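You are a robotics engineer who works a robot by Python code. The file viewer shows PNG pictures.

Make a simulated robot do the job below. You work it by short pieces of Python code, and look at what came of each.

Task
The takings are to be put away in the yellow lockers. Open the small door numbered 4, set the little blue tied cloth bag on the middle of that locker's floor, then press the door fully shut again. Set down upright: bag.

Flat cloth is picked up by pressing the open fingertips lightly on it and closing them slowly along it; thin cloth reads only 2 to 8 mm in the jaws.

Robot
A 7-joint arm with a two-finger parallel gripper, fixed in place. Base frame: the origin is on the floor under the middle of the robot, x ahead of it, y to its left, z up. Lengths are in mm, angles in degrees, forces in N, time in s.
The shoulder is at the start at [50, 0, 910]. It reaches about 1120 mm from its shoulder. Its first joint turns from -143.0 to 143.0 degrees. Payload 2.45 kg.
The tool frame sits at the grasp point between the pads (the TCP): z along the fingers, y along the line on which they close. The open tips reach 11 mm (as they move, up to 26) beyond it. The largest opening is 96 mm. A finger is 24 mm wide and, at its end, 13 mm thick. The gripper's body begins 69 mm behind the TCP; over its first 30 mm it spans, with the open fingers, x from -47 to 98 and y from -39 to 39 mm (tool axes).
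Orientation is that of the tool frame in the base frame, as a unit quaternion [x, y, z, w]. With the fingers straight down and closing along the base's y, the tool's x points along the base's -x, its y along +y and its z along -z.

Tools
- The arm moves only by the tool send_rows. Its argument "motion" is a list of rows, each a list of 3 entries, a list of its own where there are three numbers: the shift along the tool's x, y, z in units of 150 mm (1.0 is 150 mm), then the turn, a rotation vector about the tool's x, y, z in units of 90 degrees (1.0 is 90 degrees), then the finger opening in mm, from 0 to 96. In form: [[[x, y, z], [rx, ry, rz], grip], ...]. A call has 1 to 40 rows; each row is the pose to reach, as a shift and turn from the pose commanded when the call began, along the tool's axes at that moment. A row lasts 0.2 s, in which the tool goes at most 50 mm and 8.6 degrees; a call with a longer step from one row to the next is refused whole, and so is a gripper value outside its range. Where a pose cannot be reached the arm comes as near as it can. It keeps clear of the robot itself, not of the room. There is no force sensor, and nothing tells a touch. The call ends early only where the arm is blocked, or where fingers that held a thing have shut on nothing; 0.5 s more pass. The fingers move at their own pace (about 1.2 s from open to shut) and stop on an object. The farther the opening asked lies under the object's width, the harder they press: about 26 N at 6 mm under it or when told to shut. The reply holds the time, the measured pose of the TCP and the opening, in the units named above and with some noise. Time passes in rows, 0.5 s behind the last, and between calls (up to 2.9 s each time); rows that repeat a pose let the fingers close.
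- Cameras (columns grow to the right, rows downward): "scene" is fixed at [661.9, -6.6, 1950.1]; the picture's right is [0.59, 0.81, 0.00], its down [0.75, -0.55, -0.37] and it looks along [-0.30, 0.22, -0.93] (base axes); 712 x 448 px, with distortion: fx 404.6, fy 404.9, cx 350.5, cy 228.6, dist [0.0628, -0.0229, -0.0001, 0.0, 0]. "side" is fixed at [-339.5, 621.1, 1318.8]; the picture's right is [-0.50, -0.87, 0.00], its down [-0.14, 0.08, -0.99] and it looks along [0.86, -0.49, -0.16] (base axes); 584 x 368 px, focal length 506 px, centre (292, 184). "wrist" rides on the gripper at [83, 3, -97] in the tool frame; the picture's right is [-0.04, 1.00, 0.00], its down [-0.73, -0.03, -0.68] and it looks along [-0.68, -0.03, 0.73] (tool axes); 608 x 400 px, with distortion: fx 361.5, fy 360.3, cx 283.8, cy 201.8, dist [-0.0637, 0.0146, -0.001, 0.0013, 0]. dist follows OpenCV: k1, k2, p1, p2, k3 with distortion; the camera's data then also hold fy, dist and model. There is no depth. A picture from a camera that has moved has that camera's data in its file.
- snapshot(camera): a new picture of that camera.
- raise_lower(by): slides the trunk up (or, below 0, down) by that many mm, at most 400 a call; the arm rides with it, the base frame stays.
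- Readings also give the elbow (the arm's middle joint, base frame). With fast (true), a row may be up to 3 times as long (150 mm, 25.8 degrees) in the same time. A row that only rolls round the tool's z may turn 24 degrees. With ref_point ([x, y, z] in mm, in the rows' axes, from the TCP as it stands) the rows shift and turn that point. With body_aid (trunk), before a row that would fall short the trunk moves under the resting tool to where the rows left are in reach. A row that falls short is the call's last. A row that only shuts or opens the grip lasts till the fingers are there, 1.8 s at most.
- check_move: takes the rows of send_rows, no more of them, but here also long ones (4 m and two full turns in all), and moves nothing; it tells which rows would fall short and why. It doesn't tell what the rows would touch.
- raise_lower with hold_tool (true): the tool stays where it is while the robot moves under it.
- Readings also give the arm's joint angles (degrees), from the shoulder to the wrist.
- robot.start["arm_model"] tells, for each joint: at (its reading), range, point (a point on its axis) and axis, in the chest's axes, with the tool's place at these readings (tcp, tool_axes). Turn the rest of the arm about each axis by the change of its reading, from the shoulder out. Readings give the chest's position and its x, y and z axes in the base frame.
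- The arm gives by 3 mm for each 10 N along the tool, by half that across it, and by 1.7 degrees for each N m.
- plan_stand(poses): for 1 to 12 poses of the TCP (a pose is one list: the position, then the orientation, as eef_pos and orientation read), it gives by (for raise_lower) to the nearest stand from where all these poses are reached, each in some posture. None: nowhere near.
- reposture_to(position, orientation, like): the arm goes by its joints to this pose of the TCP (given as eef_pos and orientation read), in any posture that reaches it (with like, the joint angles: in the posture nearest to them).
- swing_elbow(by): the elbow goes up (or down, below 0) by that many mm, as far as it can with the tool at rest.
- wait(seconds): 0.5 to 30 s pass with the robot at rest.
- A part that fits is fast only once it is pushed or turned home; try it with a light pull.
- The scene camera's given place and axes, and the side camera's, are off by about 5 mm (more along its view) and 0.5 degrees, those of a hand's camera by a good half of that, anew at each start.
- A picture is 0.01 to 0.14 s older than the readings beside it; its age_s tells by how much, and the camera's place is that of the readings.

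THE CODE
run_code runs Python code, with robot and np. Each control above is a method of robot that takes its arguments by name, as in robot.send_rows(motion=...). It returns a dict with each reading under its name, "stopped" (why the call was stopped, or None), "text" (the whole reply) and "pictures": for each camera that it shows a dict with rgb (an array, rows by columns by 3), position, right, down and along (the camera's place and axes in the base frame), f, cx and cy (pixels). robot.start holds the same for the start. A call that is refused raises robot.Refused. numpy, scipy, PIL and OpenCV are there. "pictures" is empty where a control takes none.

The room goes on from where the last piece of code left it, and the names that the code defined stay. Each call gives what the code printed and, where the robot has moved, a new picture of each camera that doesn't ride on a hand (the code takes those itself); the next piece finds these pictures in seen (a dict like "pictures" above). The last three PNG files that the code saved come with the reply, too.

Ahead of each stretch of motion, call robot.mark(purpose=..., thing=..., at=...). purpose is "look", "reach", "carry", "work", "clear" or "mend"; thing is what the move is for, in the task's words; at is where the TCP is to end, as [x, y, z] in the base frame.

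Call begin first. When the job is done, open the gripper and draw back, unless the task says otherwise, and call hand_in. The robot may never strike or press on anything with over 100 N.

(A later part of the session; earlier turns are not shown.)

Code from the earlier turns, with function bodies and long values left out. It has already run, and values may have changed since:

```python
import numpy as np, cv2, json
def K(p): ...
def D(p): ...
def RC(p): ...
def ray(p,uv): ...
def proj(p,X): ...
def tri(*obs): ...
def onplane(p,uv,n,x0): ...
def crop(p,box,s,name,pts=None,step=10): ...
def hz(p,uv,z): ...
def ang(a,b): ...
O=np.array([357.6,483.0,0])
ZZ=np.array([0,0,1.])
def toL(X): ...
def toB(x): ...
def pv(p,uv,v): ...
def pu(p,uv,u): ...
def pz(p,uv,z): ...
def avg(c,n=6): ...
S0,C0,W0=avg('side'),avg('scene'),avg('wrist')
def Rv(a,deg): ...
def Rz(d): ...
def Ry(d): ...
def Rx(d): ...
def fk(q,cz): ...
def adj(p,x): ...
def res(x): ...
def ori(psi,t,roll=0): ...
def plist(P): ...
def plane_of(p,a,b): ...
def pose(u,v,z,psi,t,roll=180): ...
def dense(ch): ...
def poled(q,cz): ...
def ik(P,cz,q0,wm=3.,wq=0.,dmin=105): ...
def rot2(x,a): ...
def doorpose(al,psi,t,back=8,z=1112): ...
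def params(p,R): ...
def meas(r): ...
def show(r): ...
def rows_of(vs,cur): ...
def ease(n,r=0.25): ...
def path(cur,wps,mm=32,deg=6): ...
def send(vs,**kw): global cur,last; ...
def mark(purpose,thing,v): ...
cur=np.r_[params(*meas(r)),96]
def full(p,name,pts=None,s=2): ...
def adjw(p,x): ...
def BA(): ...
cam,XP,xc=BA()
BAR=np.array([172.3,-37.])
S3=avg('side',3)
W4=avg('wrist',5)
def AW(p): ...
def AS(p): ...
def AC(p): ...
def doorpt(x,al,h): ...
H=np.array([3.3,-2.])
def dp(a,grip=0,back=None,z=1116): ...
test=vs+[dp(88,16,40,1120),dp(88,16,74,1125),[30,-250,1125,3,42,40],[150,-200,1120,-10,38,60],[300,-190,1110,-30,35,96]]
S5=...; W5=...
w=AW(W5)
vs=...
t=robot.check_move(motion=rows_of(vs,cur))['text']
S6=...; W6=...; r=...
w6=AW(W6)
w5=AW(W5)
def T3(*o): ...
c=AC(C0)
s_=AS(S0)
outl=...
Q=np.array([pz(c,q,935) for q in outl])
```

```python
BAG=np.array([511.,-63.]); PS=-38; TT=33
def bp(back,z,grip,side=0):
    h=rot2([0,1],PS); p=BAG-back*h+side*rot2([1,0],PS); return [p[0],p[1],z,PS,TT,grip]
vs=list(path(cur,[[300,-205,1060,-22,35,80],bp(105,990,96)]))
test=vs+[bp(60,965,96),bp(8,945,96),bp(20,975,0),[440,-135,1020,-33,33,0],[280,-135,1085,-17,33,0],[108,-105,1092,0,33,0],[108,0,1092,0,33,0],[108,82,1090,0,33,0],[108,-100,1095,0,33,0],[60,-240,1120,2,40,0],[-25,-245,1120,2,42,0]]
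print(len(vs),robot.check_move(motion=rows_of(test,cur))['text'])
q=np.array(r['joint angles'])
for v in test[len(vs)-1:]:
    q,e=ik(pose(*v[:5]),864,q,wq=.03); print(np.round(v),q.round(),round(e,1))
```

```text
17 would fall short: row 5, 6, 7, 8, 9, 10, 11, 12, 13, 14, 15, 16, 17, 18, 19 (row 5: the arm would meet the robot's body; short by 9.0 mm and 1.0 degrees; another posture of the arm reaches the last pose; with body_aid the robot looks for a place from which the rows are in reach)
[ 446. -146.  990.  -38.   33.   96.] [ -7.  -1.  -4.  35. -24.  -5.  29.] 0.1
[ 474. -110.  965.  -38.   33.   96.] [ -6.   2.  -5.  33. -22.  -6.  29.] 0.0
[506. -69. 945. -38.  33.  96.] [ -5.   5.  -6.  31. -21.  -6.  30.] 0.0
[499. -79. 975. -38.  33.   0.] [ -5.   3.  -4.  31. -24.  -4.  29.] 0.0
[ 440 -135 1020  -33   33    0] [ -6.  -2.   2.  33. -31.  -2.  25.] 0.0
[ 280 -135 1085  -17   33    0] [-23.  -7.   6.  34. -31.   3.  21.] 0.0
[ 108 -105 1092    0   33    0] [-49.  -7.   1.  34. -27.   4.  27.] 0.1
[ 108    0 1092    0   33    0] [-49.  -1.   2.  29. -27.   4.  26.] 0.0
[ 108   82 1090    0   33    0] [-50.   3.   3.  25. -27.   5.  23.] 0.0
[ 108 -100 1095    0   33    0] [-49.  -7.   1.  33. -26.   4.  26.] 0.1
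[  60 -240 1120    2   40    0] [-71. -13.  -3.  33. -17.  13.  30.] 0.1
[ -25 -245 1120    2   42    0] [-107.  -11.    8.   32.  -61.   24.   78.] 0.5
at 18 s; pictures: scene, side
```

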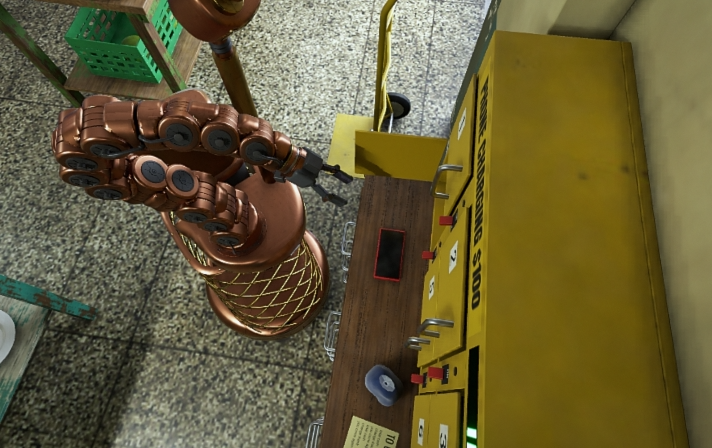

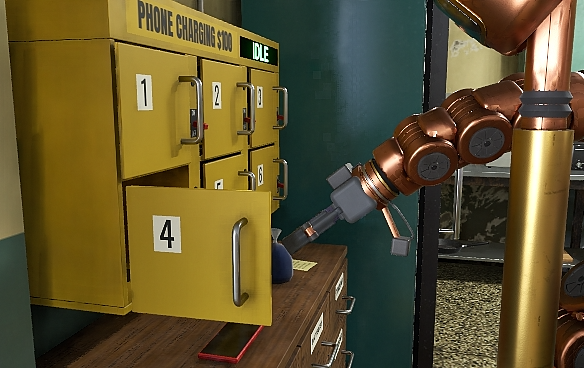

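```python
tail=[bp(60,965,96),bp(8,945,96),bp(20,975,0),[440,-125,1020,-33,33,0],[280,-120,1085,-17,33,0],[108,-95,1092,0,33,0],[108,0,1092,0,33,0],[108,82,1090,0,33,0],[108,-100,1095,0,33,0],[60,-240,1125,2,40,0],[-25,-245,1120,2,42,0]]
for wp in ([[270,-150,1090,-18,35,80],bp(95,990,96)],[[200,-160,1115,-10,37,65],[330,-140,1065,-24,35,85],bp(90,985,96)],[[280,-150,1120,-20,35,80],bp(105,1110,96)]):
    vs=list(path(cur,wp))
    print(len(vs),robot.check_move(motion=rows_of(vs+tail,cur))['text'])
```

```text
17 every row is in reach
18 every row is in reach
16 every row is in reach
at 18 s; pictures: scene, side
```

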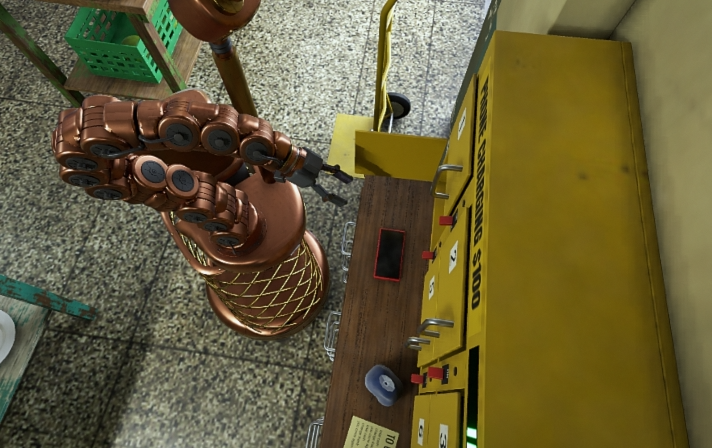

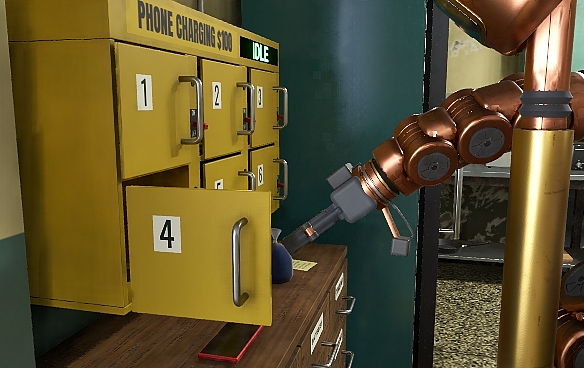

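```python
vs=list(path(cur,[[265,-148,1092,-18,35,80],bp(95,990,96)]))
t=robot.check_move(motion=rows_of(vs+tail,cur))['text']; print(t)
if t.startswith('every row'):
    mark('reach','blue tied cloth bag',vs[-1])
    r=send(vs); r7=r; print(cur)
    W7=avg('wrist',6); S7=avg('side',3); C7=avg('scene',4)
    full(W7,'a.png',proj(AW(W7),[toB([511,-63,z]) for z in (899,945,992,1025)])); crop(C7,(290,280,440,430),6,'b.png',proj(AC(C7),[meas(r)[0]+meas(r)[1]@np.array(t) for t in [(0,0,0),(-12,48,11),(-12,-48,11)]]))
```

```text
every row is in reach
t 21.4 pose [ 453.86 -137.95  990.8   -38.02   33.18] gap 94.9 q [-6.1, -0.7, -5.5, 34.2, -31.0, -4.8, 38.4] cz 863.7 stopped None
[ 452.51 -137.86  990.    -38.     33.     96.  ]
at 21 s; pictures: scene, side, a.png, b.png
```

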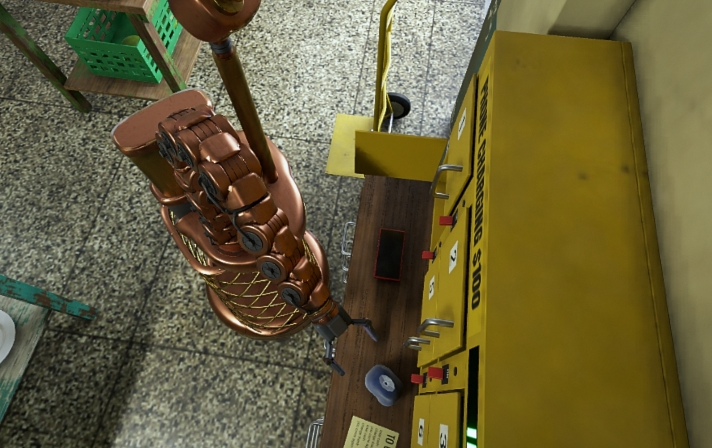

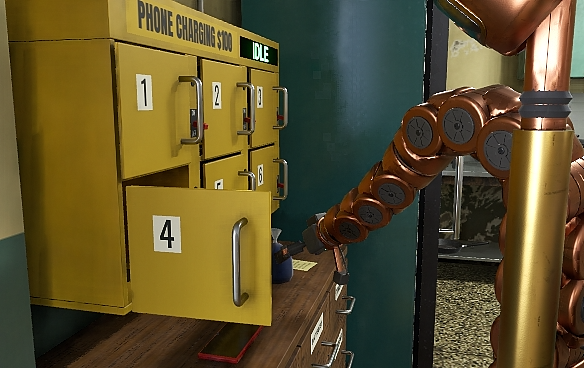

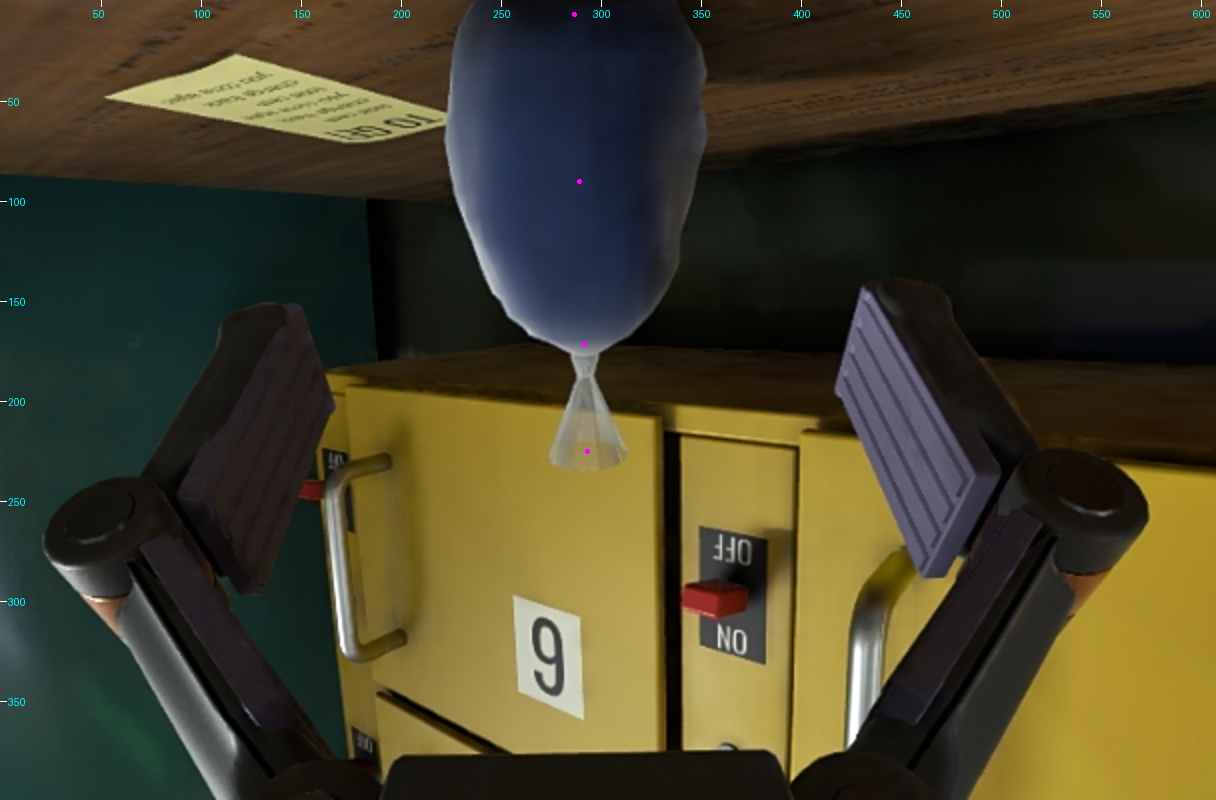

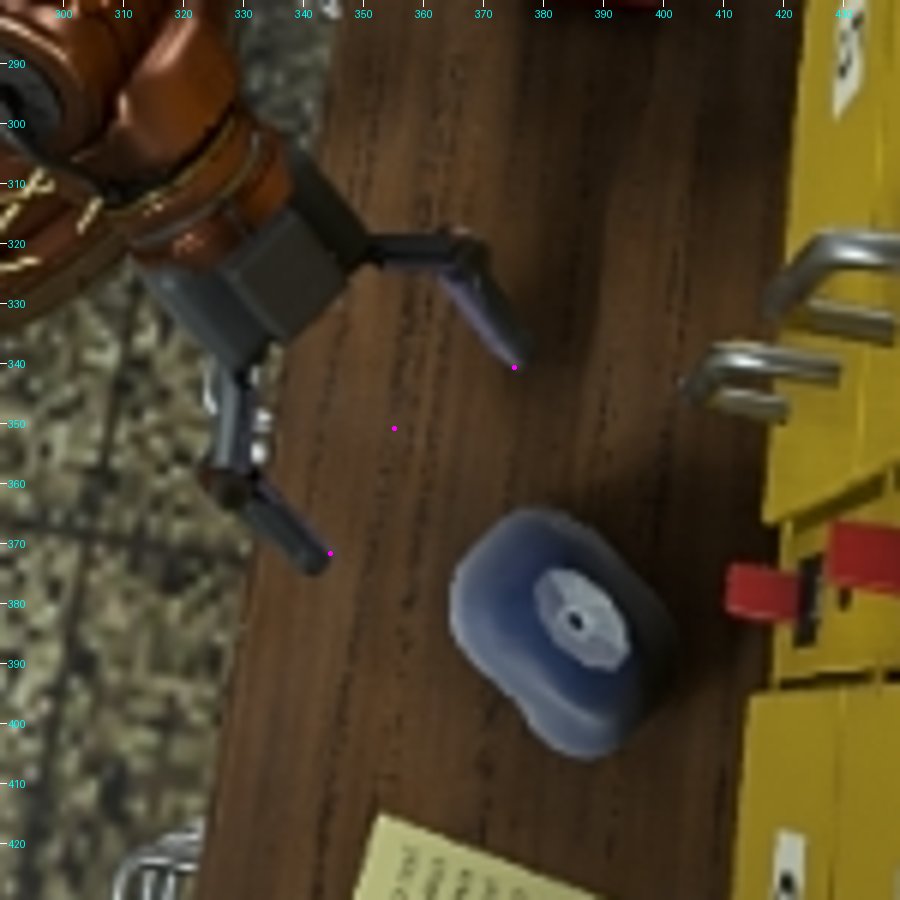

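```python
w7=AW(W7)
print('note corner',T3((w7,(117.5,26)),(AC(C7),(352.7,415)),(AS(S0),(307,270.5))), T3((w7,(50,48)),(AS(S0),(317.3,262.8))))
print('neck',T3((w7,(291.5,186)),(AC(C7),(385.5,383)),(AS(S0),(274.7,238.5))))
hB=toB([*rot2([0,1],PS),0])-O; sB=toB([*rot2([1,0],PS),0])-O; cB=toB([511,-63,0])
for a,b in [((236,0),(339,0)),((225,30),(352,33)),((221.5,68),(352.5,66)),((228,100),(343,100)),((240,132),(338,130))]:
    A=onplane(w7,a,hB,cB)-cB;B=onplane(w7,b,hB,cB)-cB; print(round(A@sB,1),round(B@sB,1),round(A[2]),round(B[2]))
print('door6 BL',pv(w7,(330,208),-5))
```

```text
note corner (array([ 585.8, -124.4,  904.2]), [0.6, 0.4, 0.5]) (array([ 658.2, -136.8,  903.3]), [1.7, 1.7])
neck (array([ 511.1,  -63.5, 1001.1]), [0.5, 0.2, 0.5])
28.5 -29.2 894 896
35.5 -36.3 910 914
38.7 -36.4 931 933
35.9 -30.8 949 951
29.8 -27.7 968 968
door6 BL [ 521.5   -5.  1025. ]
at 21 s; pictures: none, as the robot has not moved
```

```python
TT=35
g=bp(5,939,96,0.5)
vs=list(path(cur,[g],mm=20)); vs+=[g,g[:5]+[0]]
mark('reach','blue tied cloth bag',g)
r=send(vs); r8=r; print(cur)
W8=avg('wrist',5); S8=avg('side',3); C8=avg('scene',4)
full(W8,'a.png',proj(AW(W8),[toB([511,-63.5,z]) for z in (902,945,1001,1025)])); crop(C8,(300,300,440,430),6,'b.png',outl)
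```

```text
t 24.9 pose [507.67 -67.89 940.6  -38.12  35.12] gap 41.5 q [-4.2, 5.0, -6.0, 30.3, -29.0, -4.6, 37.8] cz 863.7 stopped None
[508.32 -67.25 939.   -38.    35.     0.  ]
at 25 s; pictures: scene, side, a.png, b.png
```

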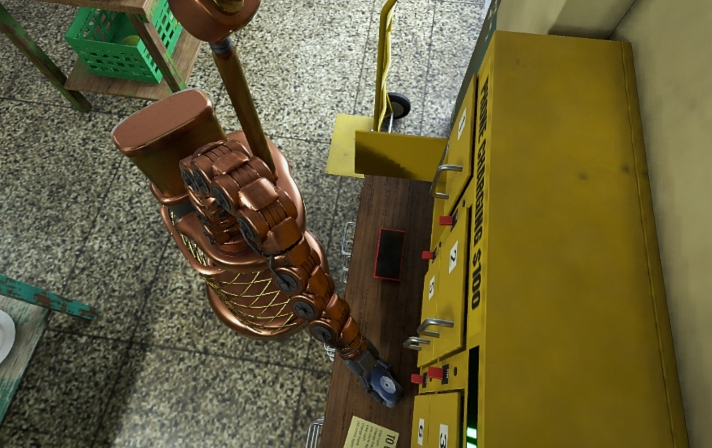

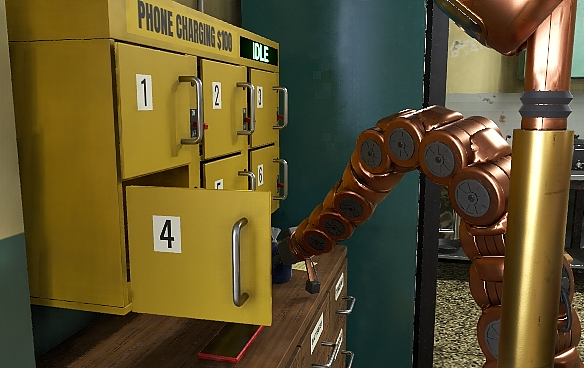

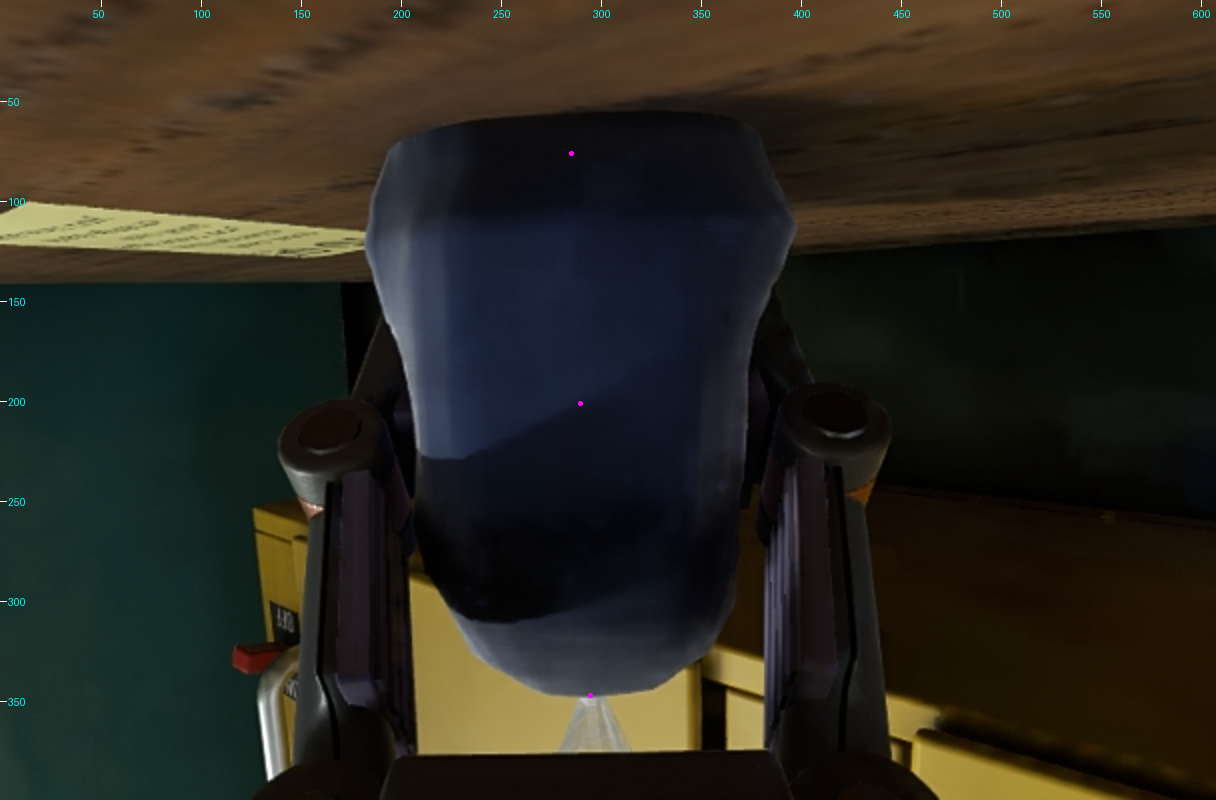

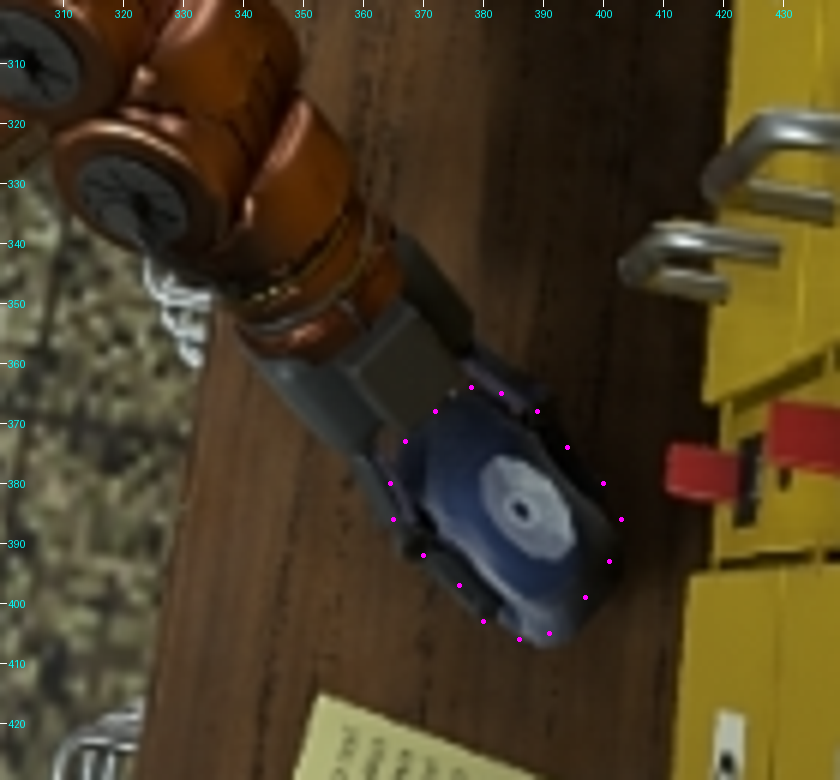

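```python
wp=[[503,-76,962,-38,35,0],[445,-122,1020,-33,35,0],[290,-128,1078,-17,35,0],[150,-115,1088,-3,35,0],[108,-75,1088,0,35,0]]
vs=list(path(cur,wp,mm=30))
tail=[[108,0,1084,0,35,0],[108,82,1082,0,35,0],[108,82,1072,0,35,0],[108,-100,1095,0,35,0],[60,-240,1125,2,40,0],[-25,-245,1120,2,42,0]]
t=robot.check_move(motion=rows_of(vs+tail,cur))['text']; print(len(vs),t)
if t.startswith('every row'):
    mark('carry','blue tied cloth bag',vs[-1])
    r=send(vs); r9=r; print(cur)
    W9=avg('wrist',5); S9=avg('side',3); C9=avg('scene',4)
    full(W9,'a.png',proj(AW(W9),[toB(x) for x in [(9,5,1034),(209,5,1034),(9,183,1034),(209,183,1034)]])); crop(C9,(310,130,460,270),6,'b.png')
```

```text
23 every row is in reach
t 30.1 pose [ 106.68  -75.13 1087.8    -0.19   35.15] gap 31.7 q [-49.4, -5.1, 2.7, 32.0, -31.6, 4.7, 29.7] cz 863.7 stopped None
[ 108.  -75. 1088.   -0.   35.    0.]
at 32 s; pictures: scene, side, a.png, b.png
```

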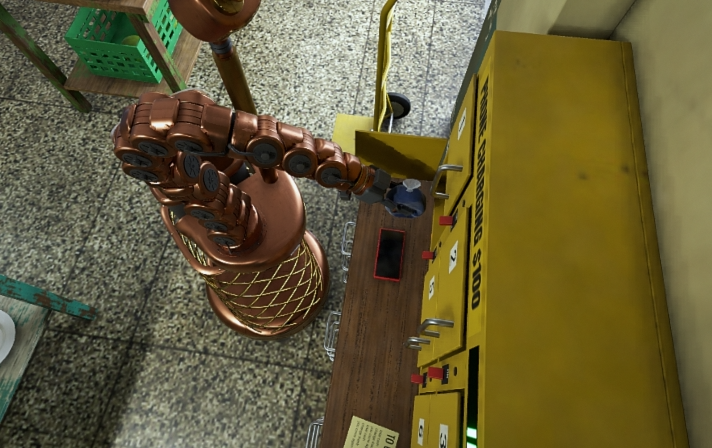

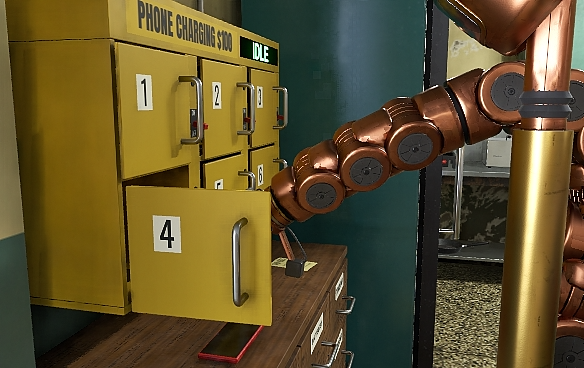

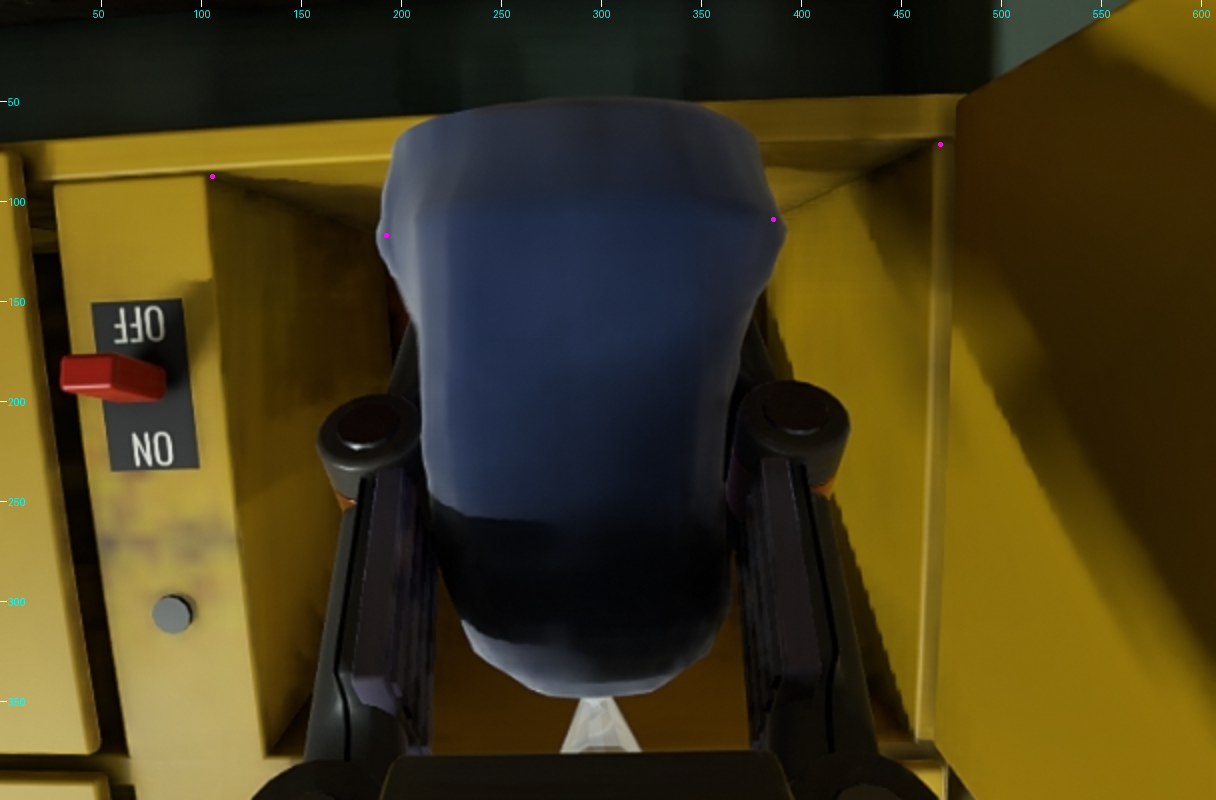

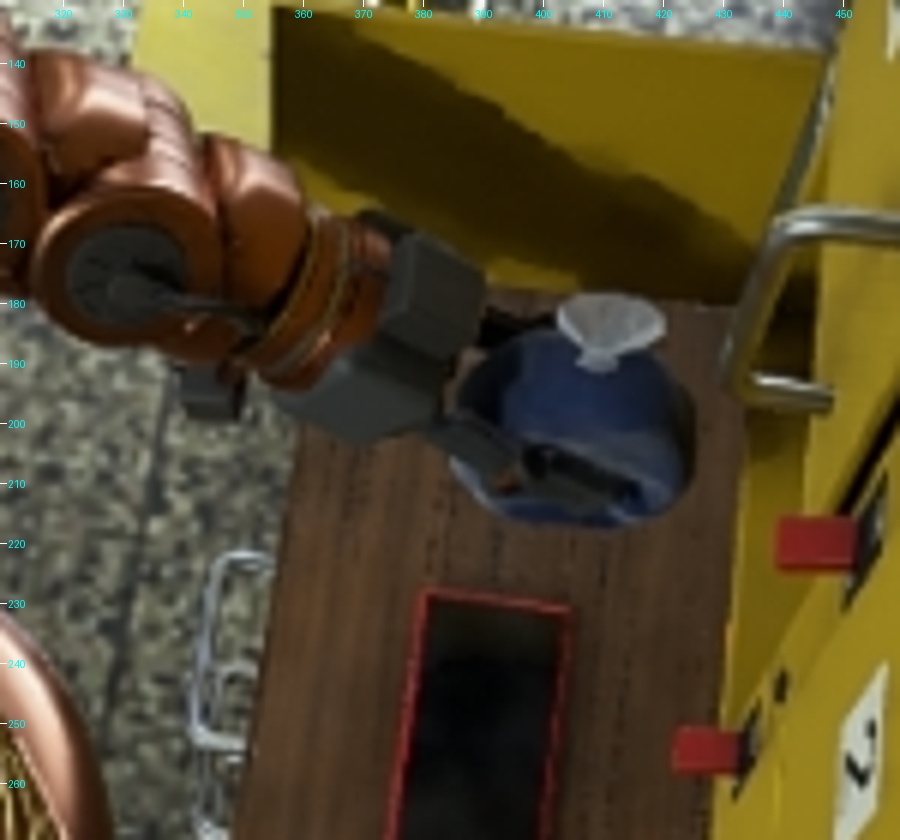

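```python
nk,e=T3((AW(W9),(297.5,347)),(AC(C9),(409.3,189))); pm=params(*meas(r9)); print(nk,e,nk-pm[:3])
print([pz(AC(C9),q,1075) for q in [(384.5,203),(425.5,202)]])
off=nk[:2]-pm[:2]; assert abs(off[0])<5 and 0<off[1]<14
tu,tv=np.array([108,90])-off
wp=[[tu,-20,1086,0,35,0],[tu,tv-22,1083,0,35,0],[tu,tv-3,1079,0,35,0],[tu,tv,1072,0,35,0]]
vs=list(path(cur,wp,mm=17)); print(np.array(vs)[:,:3])
mark('carry','blue tied cloth bag',vs[-1])
r=send(vs); r10=r; print(cur)
W10=avg('wrist',5); S10=avg('side',3); C10=avg('scene',3)
full(W10,'a.png',proj(AW(W10),[toB(x) for x in [(9,5,1033),(209,5,1033),(9,183,1033),(209,183,1033),(108,50,1033),(108,90,1033)]])); crop(S10,(110,100,330,240),5,'b.png')
```

```text
[ 107.7  -68.4 1147.5] [1.2, 1.2] [ 1.02  6.73 59.7 ]
[array([ 115.3, -117.4, 1075. ]), array([  98. ,  -20.5, 1075. ])]
[[ 107.9   -71.25 1087.86]
 [ 107.67  -62.6  1087.55]
 [ 107.34  -49.03 1087.06]
 [ 107.06  -33.08 1086.48]
 [ 106.98  -17.12 1085.9 ]
 [ 106.98   -1.15 1085.43]
 [ 106.98   14.81 1085.03]
 [ 106.98   30.78 1084.56]
 [ 106.98   46.73 1083.9 ]
 [ 106.98   62.67 1082.89]
 [ 106.98   76.03 1080.78]
 [ 106.98   82.29 1075.58]
 [ 106.98   83.27 1072.  ]]
t 35.3 pose [ 106.92   81.85 1073.5    -0.19   35.15] gap 31.7 q [-52.3, 3.4, 5.4, 24.9, -36.5, 5.7, 29.3] cz 865.2 stopped None
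[ 106.98   83.27 1072.      0.     35.      0.  ]
at 38 s; pictures: scene, side, a.png, b.png
```

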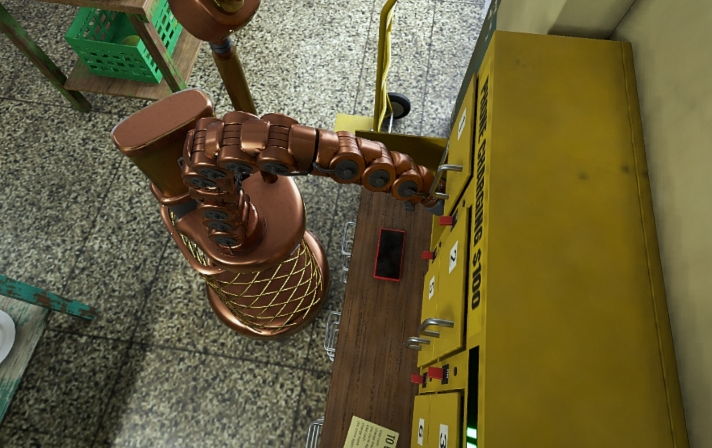

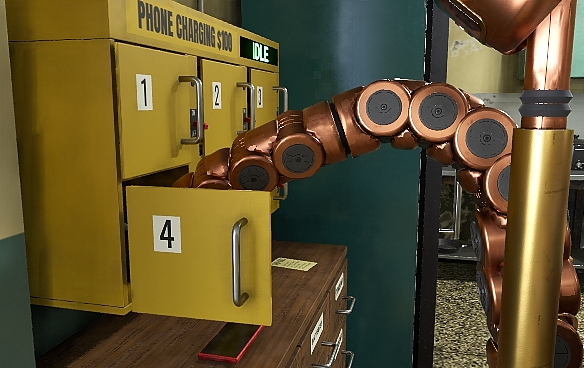

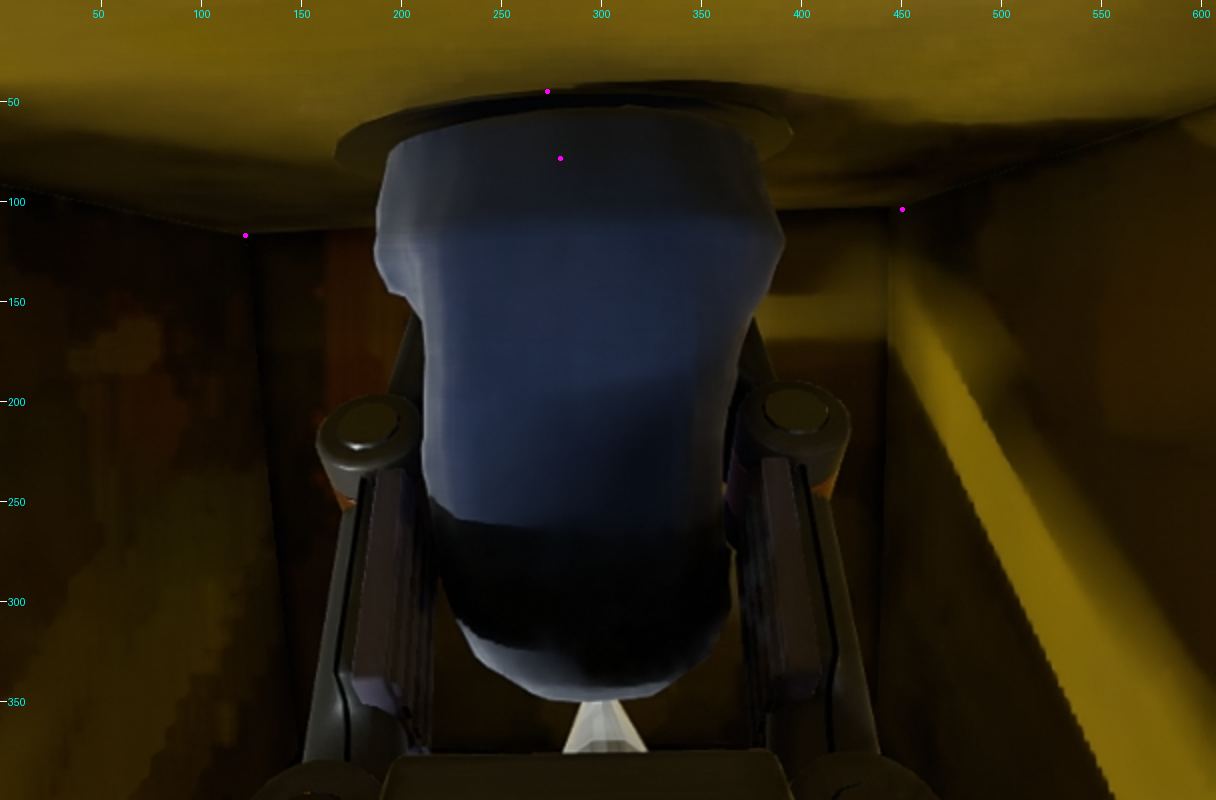

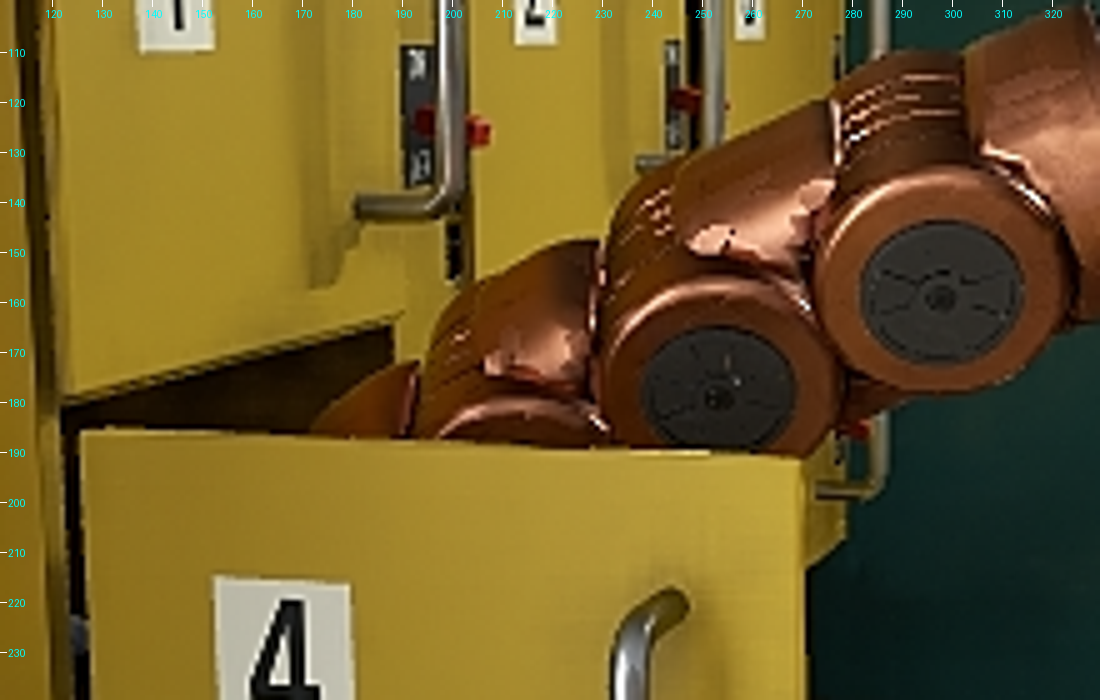

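```python
c=cur.copy(); c[5]=92
vs=[c]+list(path(c,[[107,30,1077,0,35,92],[106,-85,1095,0,36,92]],mm=24))
mark('clear','blue tied cloth bag',vs[-1])
r=send(vs); r11=r; print(cur)
W11=avg('wrist',6); S11=avg('side',3); C11=avg('scene',3)
w=dict(W11); w['rgb']=(255*(W11['rgb']/255.)**0.65).astype(np.uint8)
full(w,'a.png',proj(AW(W11),[toB(x) for x in [(9,5,1033),(209,5,1033),(9,183,1033),(209,183,1033),(108,50,1033),(108,90,1033),(108,90,1133),(108,90,1157)]]))
```

```text
t 41.9 pose [ 105.89  -85.74 1093.2    -0.23   36.  ] gap 91.8 q [-50.4, -5.6, 3.4, 31.9, -33.3, 5.9, 31.1] cz 865.1 stopped None
[ 106.  -85. 1095.    0.   36.   92.]
at 42 s; pictures: scene, side, a.png
```

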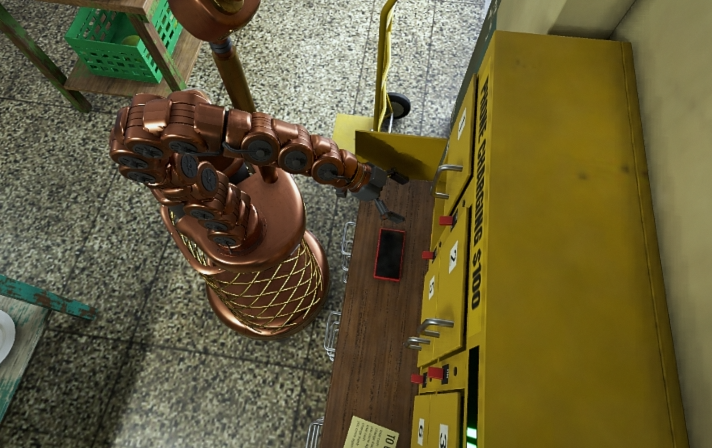

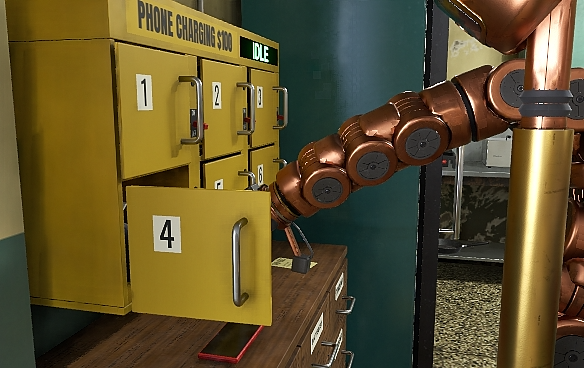

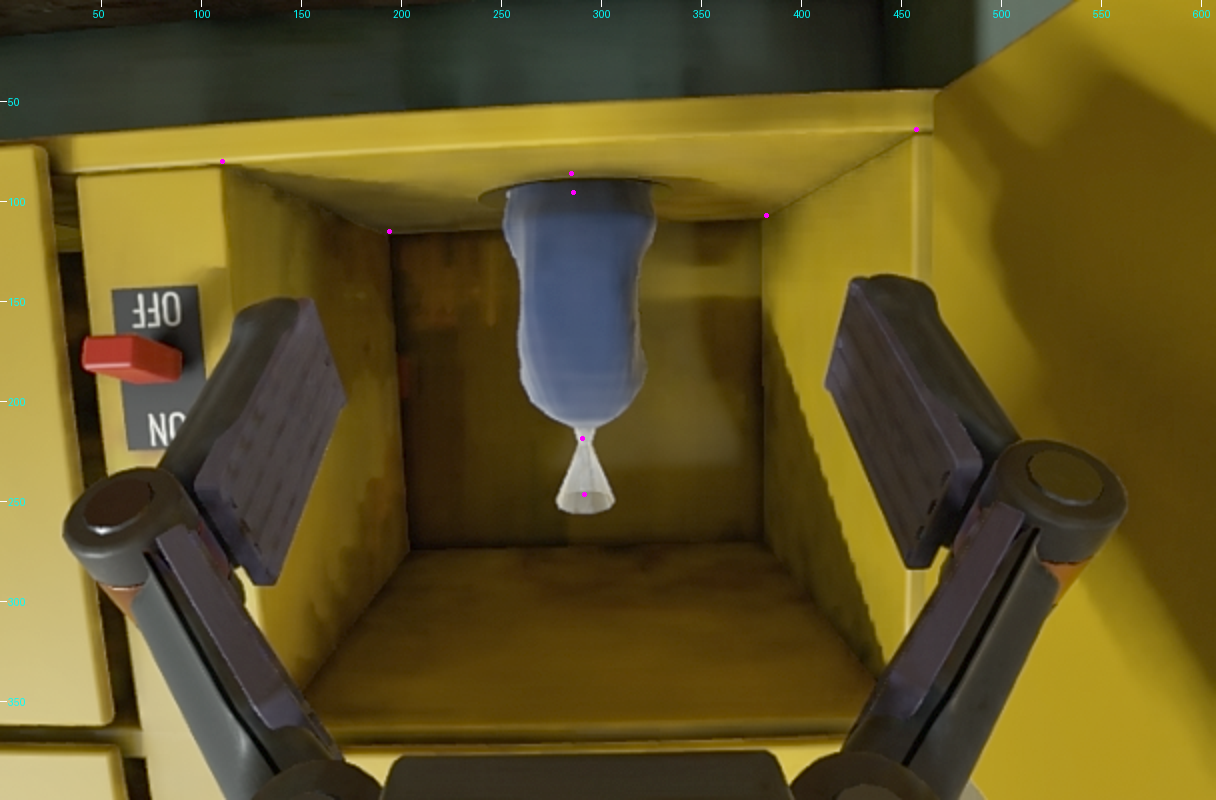

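```python
def shift(a,b,box):
    x0,y0,x1,y1=box; g=lambda p:cv2.cvtColor(p['rgb'],cv2.COLOR_RGB2GRAY)[y0:y1,x0:x1].astype(np.float32)
    M=np.eye(2,3,dtype=np.float32); cc,M=cv2.findTransformECC(g(a),g(b),M,cv2.MOTION_TRANSLATION); return M[:,2],cc
d1=shift(S5,S11,(145,205,190,260)); d2=shift(S6,S11,(225,210,256,312)); print(d1,d2)
n1,o1=plane_of(AW(W6),(597,90),(596,220)); n2,o2=plane_of(AS(S5),(235.3,235),(236.3,295))
print('bar',toL(np.linalg.solve(np.array([n1,n2,ZZ]),[n1@o1,n2@o2,1116])),H+rot2(BAR-H,-88))
def dp(a,grip=0,back=6,z=1116): return list(doorpose(a,np.interp(a,[0,48,88],[8,6,2]),42,back,z))+[grip]
g=dp(88,19)
wp=[[96,-190,1112,1,39,55],[45,-247,1122,2,41,24],[-12,-251,1122,2,42,19],dp(88,19,55,1119),g]
vs=list(path(cur,wp,mm=24)); vs+=[g,dp(88,0)]; print(np.array(vs))
t=robot.check_move(motion=rows_of(vs+[dp(a) for a in (70,50,30,10,-2)],cur))['text']; print(len(vs),t)
```

```text
(array([-0.04,  0.03], dtype=float32), 0.9988636009213676) (array([-0.03,  0.02], dtype=float32), 0.9949148137019617)
bar [ -27.8 -172.8 1116. ] [ -25.78 -172.12]
[[ 105.98  -89.71 1095.74    0.03   36.12   90.67]
 [ 105.82  -99.98 1097.36    0.1    36.39   87.69]
 [ 105.21 -115.81 1099.86    0.22   36.82   82.83]
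 [ 103.68 -137.13 1103.28    0.41   37.41   75.77]
 [ 101.   -160.61 1107.1     0.65   38.09   67.18]
 [  97.2  -183.9  1110.97    0.92   38.81   57.68]
 [  89.82 -206.19 1114.86    1.25   39.49   47.29]
 [  76.38 -225.65 1118.42    1.61   40.07   37.1 ]
 [  58.65 -241.41 1121.23    1.91   40.63   28.  ]
 [  35.95 -248.14 1122.      2.     41.22   22.67]
 [  11.99 -250.06 1122.      2.     41.7    20.26]
 [ -12.07 -251.   1122.      2.     42.     19.  ]
 [ -23.31 -230.9  1119.38    2.     42.     19.  ]
 [ -24.92 -209.31 1117.58    2.     42.     19.  ]
 [ -25.42 -193.26 1116.59    2.     42.     19.  ]
 [ -25.56 -182.85 1116.15    2.     42.     19.  ]
 [ -25.57 -178.11 1116.      2.     42.     19.  ]
 [ -25.57 -178.11 1116.      2.     42.     19.  ]
 [ -25.57 -178.11 1116.      2.     42.      0.  ]]
19 every row is in reach
at 42 s; pictures: scene, side
```

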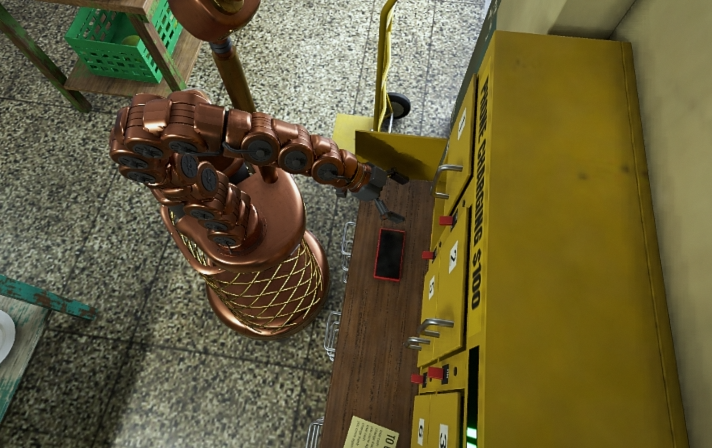

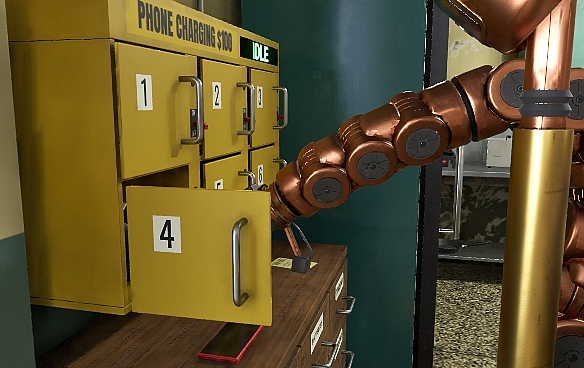

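```python
g=dp(88,20); g[0]-=0.5
wp=[[96,-190,1112,1,39,55],[45,-247,1122,2,41,24],[-12,-252,1122,2,42,20],[-25,-234,1120,2,42,20],g]
vs=list(path(cur,wp,mm=20)); vs+=[g,g[:5]+[0]]
t=robot.check_move(motion=rows_of(vs+[dp(a) for a in (70,50,30,10,-2)],cur))['text']; print(len(vs),t)
if t.startswith('every row'):
    mark('reach','handle of door 4',g)
    r=send(vs); r12=r; print(cur)
    W12=avg('wrist',4); S12=avg('side',3)
    full(W12,'a.png'); crop(S12,(110,110,400,340),4,'b.png')
```

```text
23 every row is in reach
t 47.1 pose [ -25.58 -180.   1115.5     1.95   42.08] gap 9.8 q [-80.5, -7.3, -5.0, 30.4, -22.6, 13.7, 44.7] cz 864.7 stopped None
[ -26.07 -178.11 1116.      2.     42.      0.  ]
at 47 s; pictures: scene, side, a.png, b.png
```

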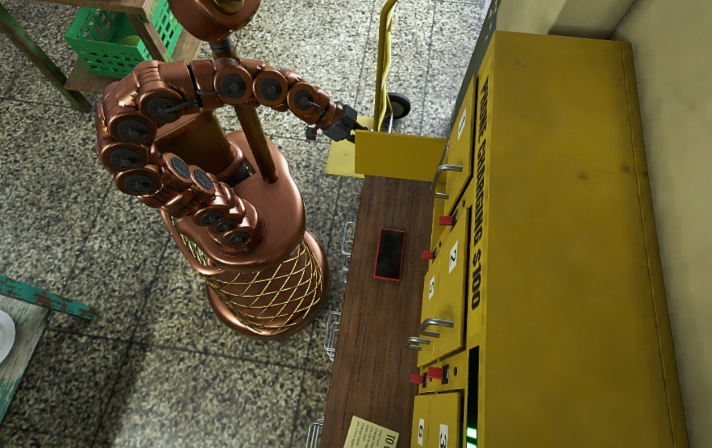

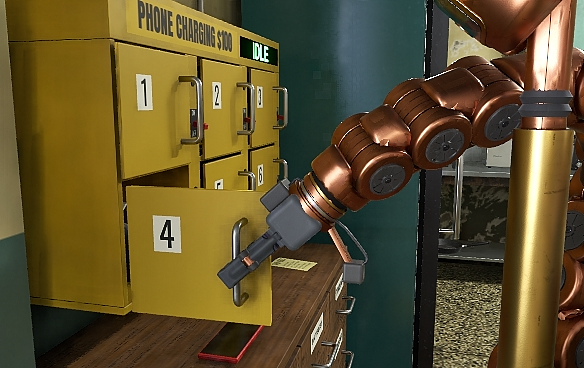

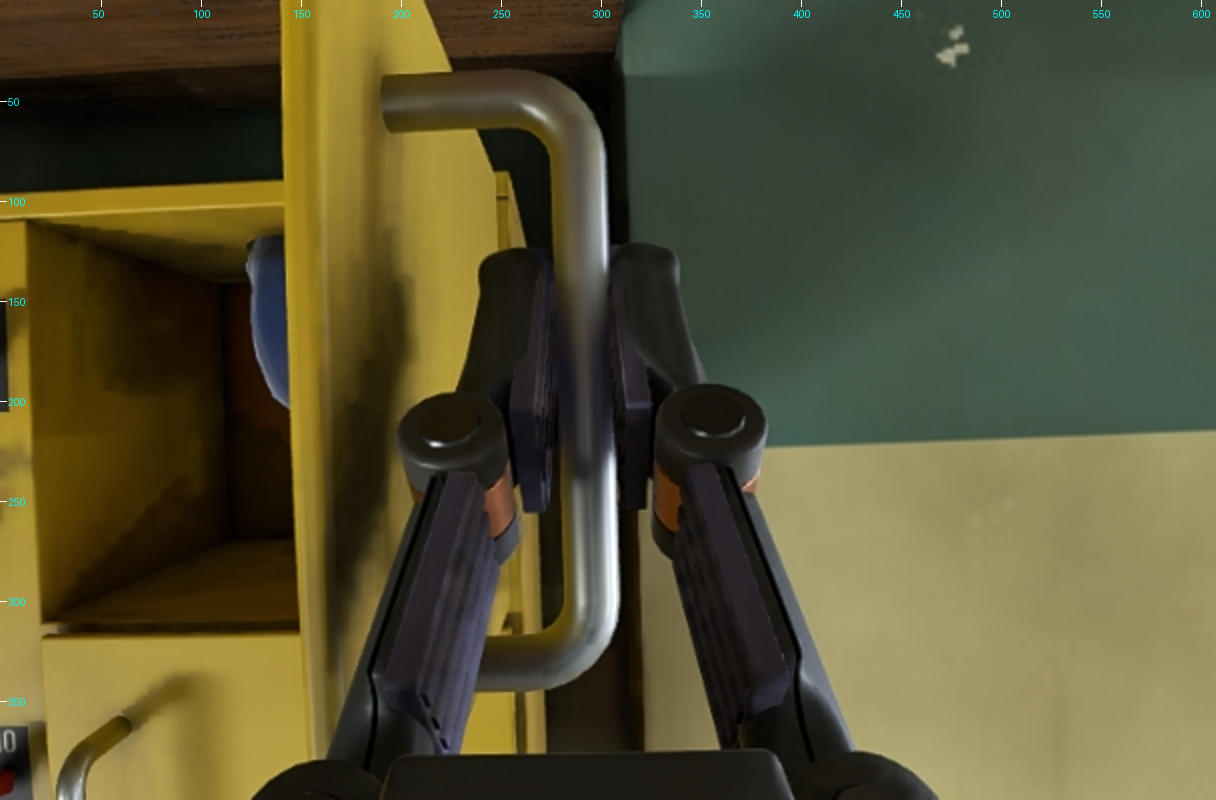

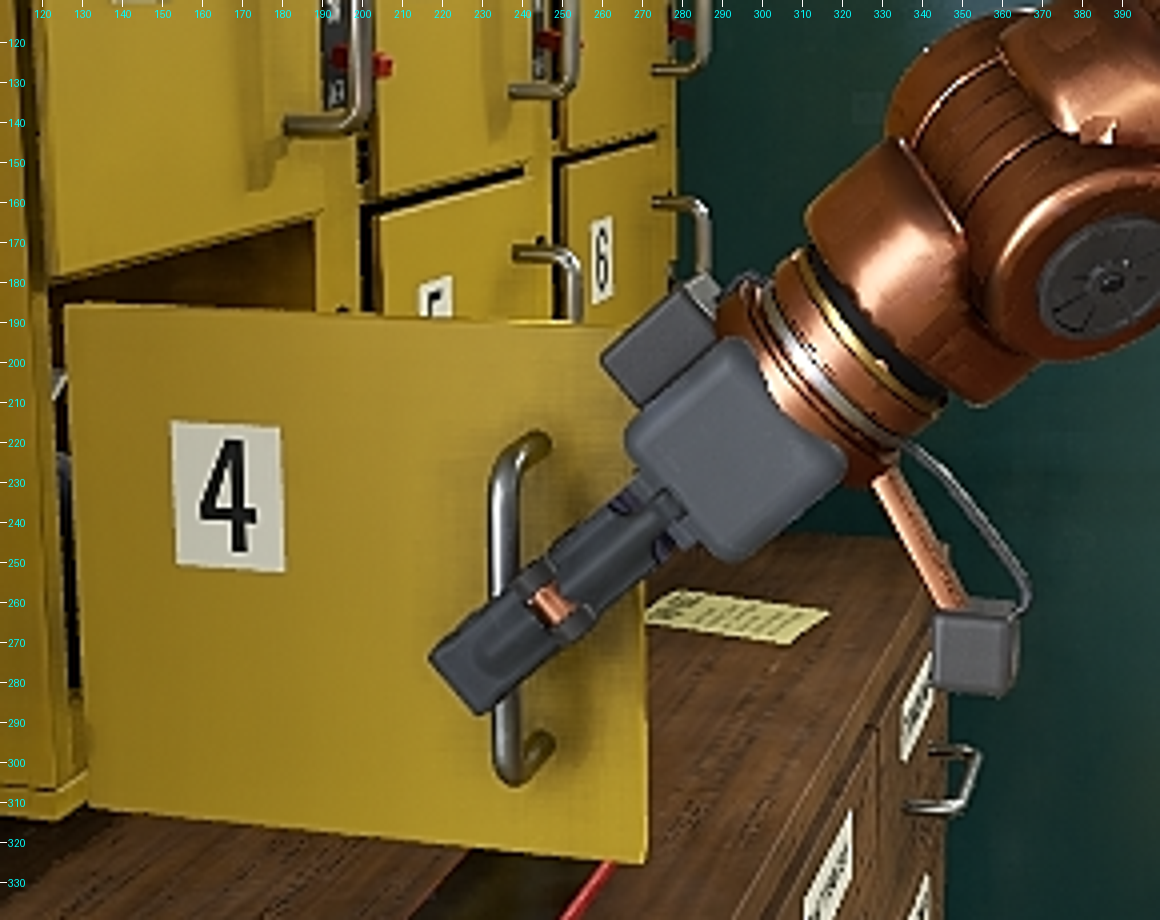

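```python
al=list(88-ease(18,.3)*88)+[-0.8,-1.3]
vs=[dp(a) for a in al]; print(np.round(al,1))
mark('work','door 4',vs[-1])
r=send(vs); r13=r; print(cur)
W13=avg('wrist',5); S13=avg('side',5); C13=avg('scene',4)
print(shift(S3,S13,(135,195,165,248)),shift(S3,S13,(178,186,208,206)),shift(S3,S13,(178,244,208,260)))
full(W13,'a.png',proj(AW(W13),[XP[k] for k in ['lab BL','lab BR','lab TR','lab TL2','door BL','door TL','door BR']])); crop(S13,(110,110,330,290),5,'b.png')
```

```text
[86.9 84.5 81.  76.2 70.2 63.6 57.1 50.5 44.  37.4 30.9 24.3 17.8 11.8  7.   3.5  1.1  0.  -0.8 -1.3]
t 51.3 pose [ 173.4   -39.25 1116.      8.19   41.91] gap 9.6 q [-52.5, -3.1, 20.1, 25.5, -47.2, 14.2, 10.1] cz 865.3 stopped None
[ 173.89  -39.1  1116.      8.     42.      0.  ]
(array([ 0.03, -0.24], dtype=float32), 0.9827378745406806) (array([0.09, 0.13], dtype=float32), 0.9694425816162308) (array([ 0.14, -0.12], dtype=float32), 0.977148298714629)
at 51 s; pictures: scene, side, a.png, b.png
```

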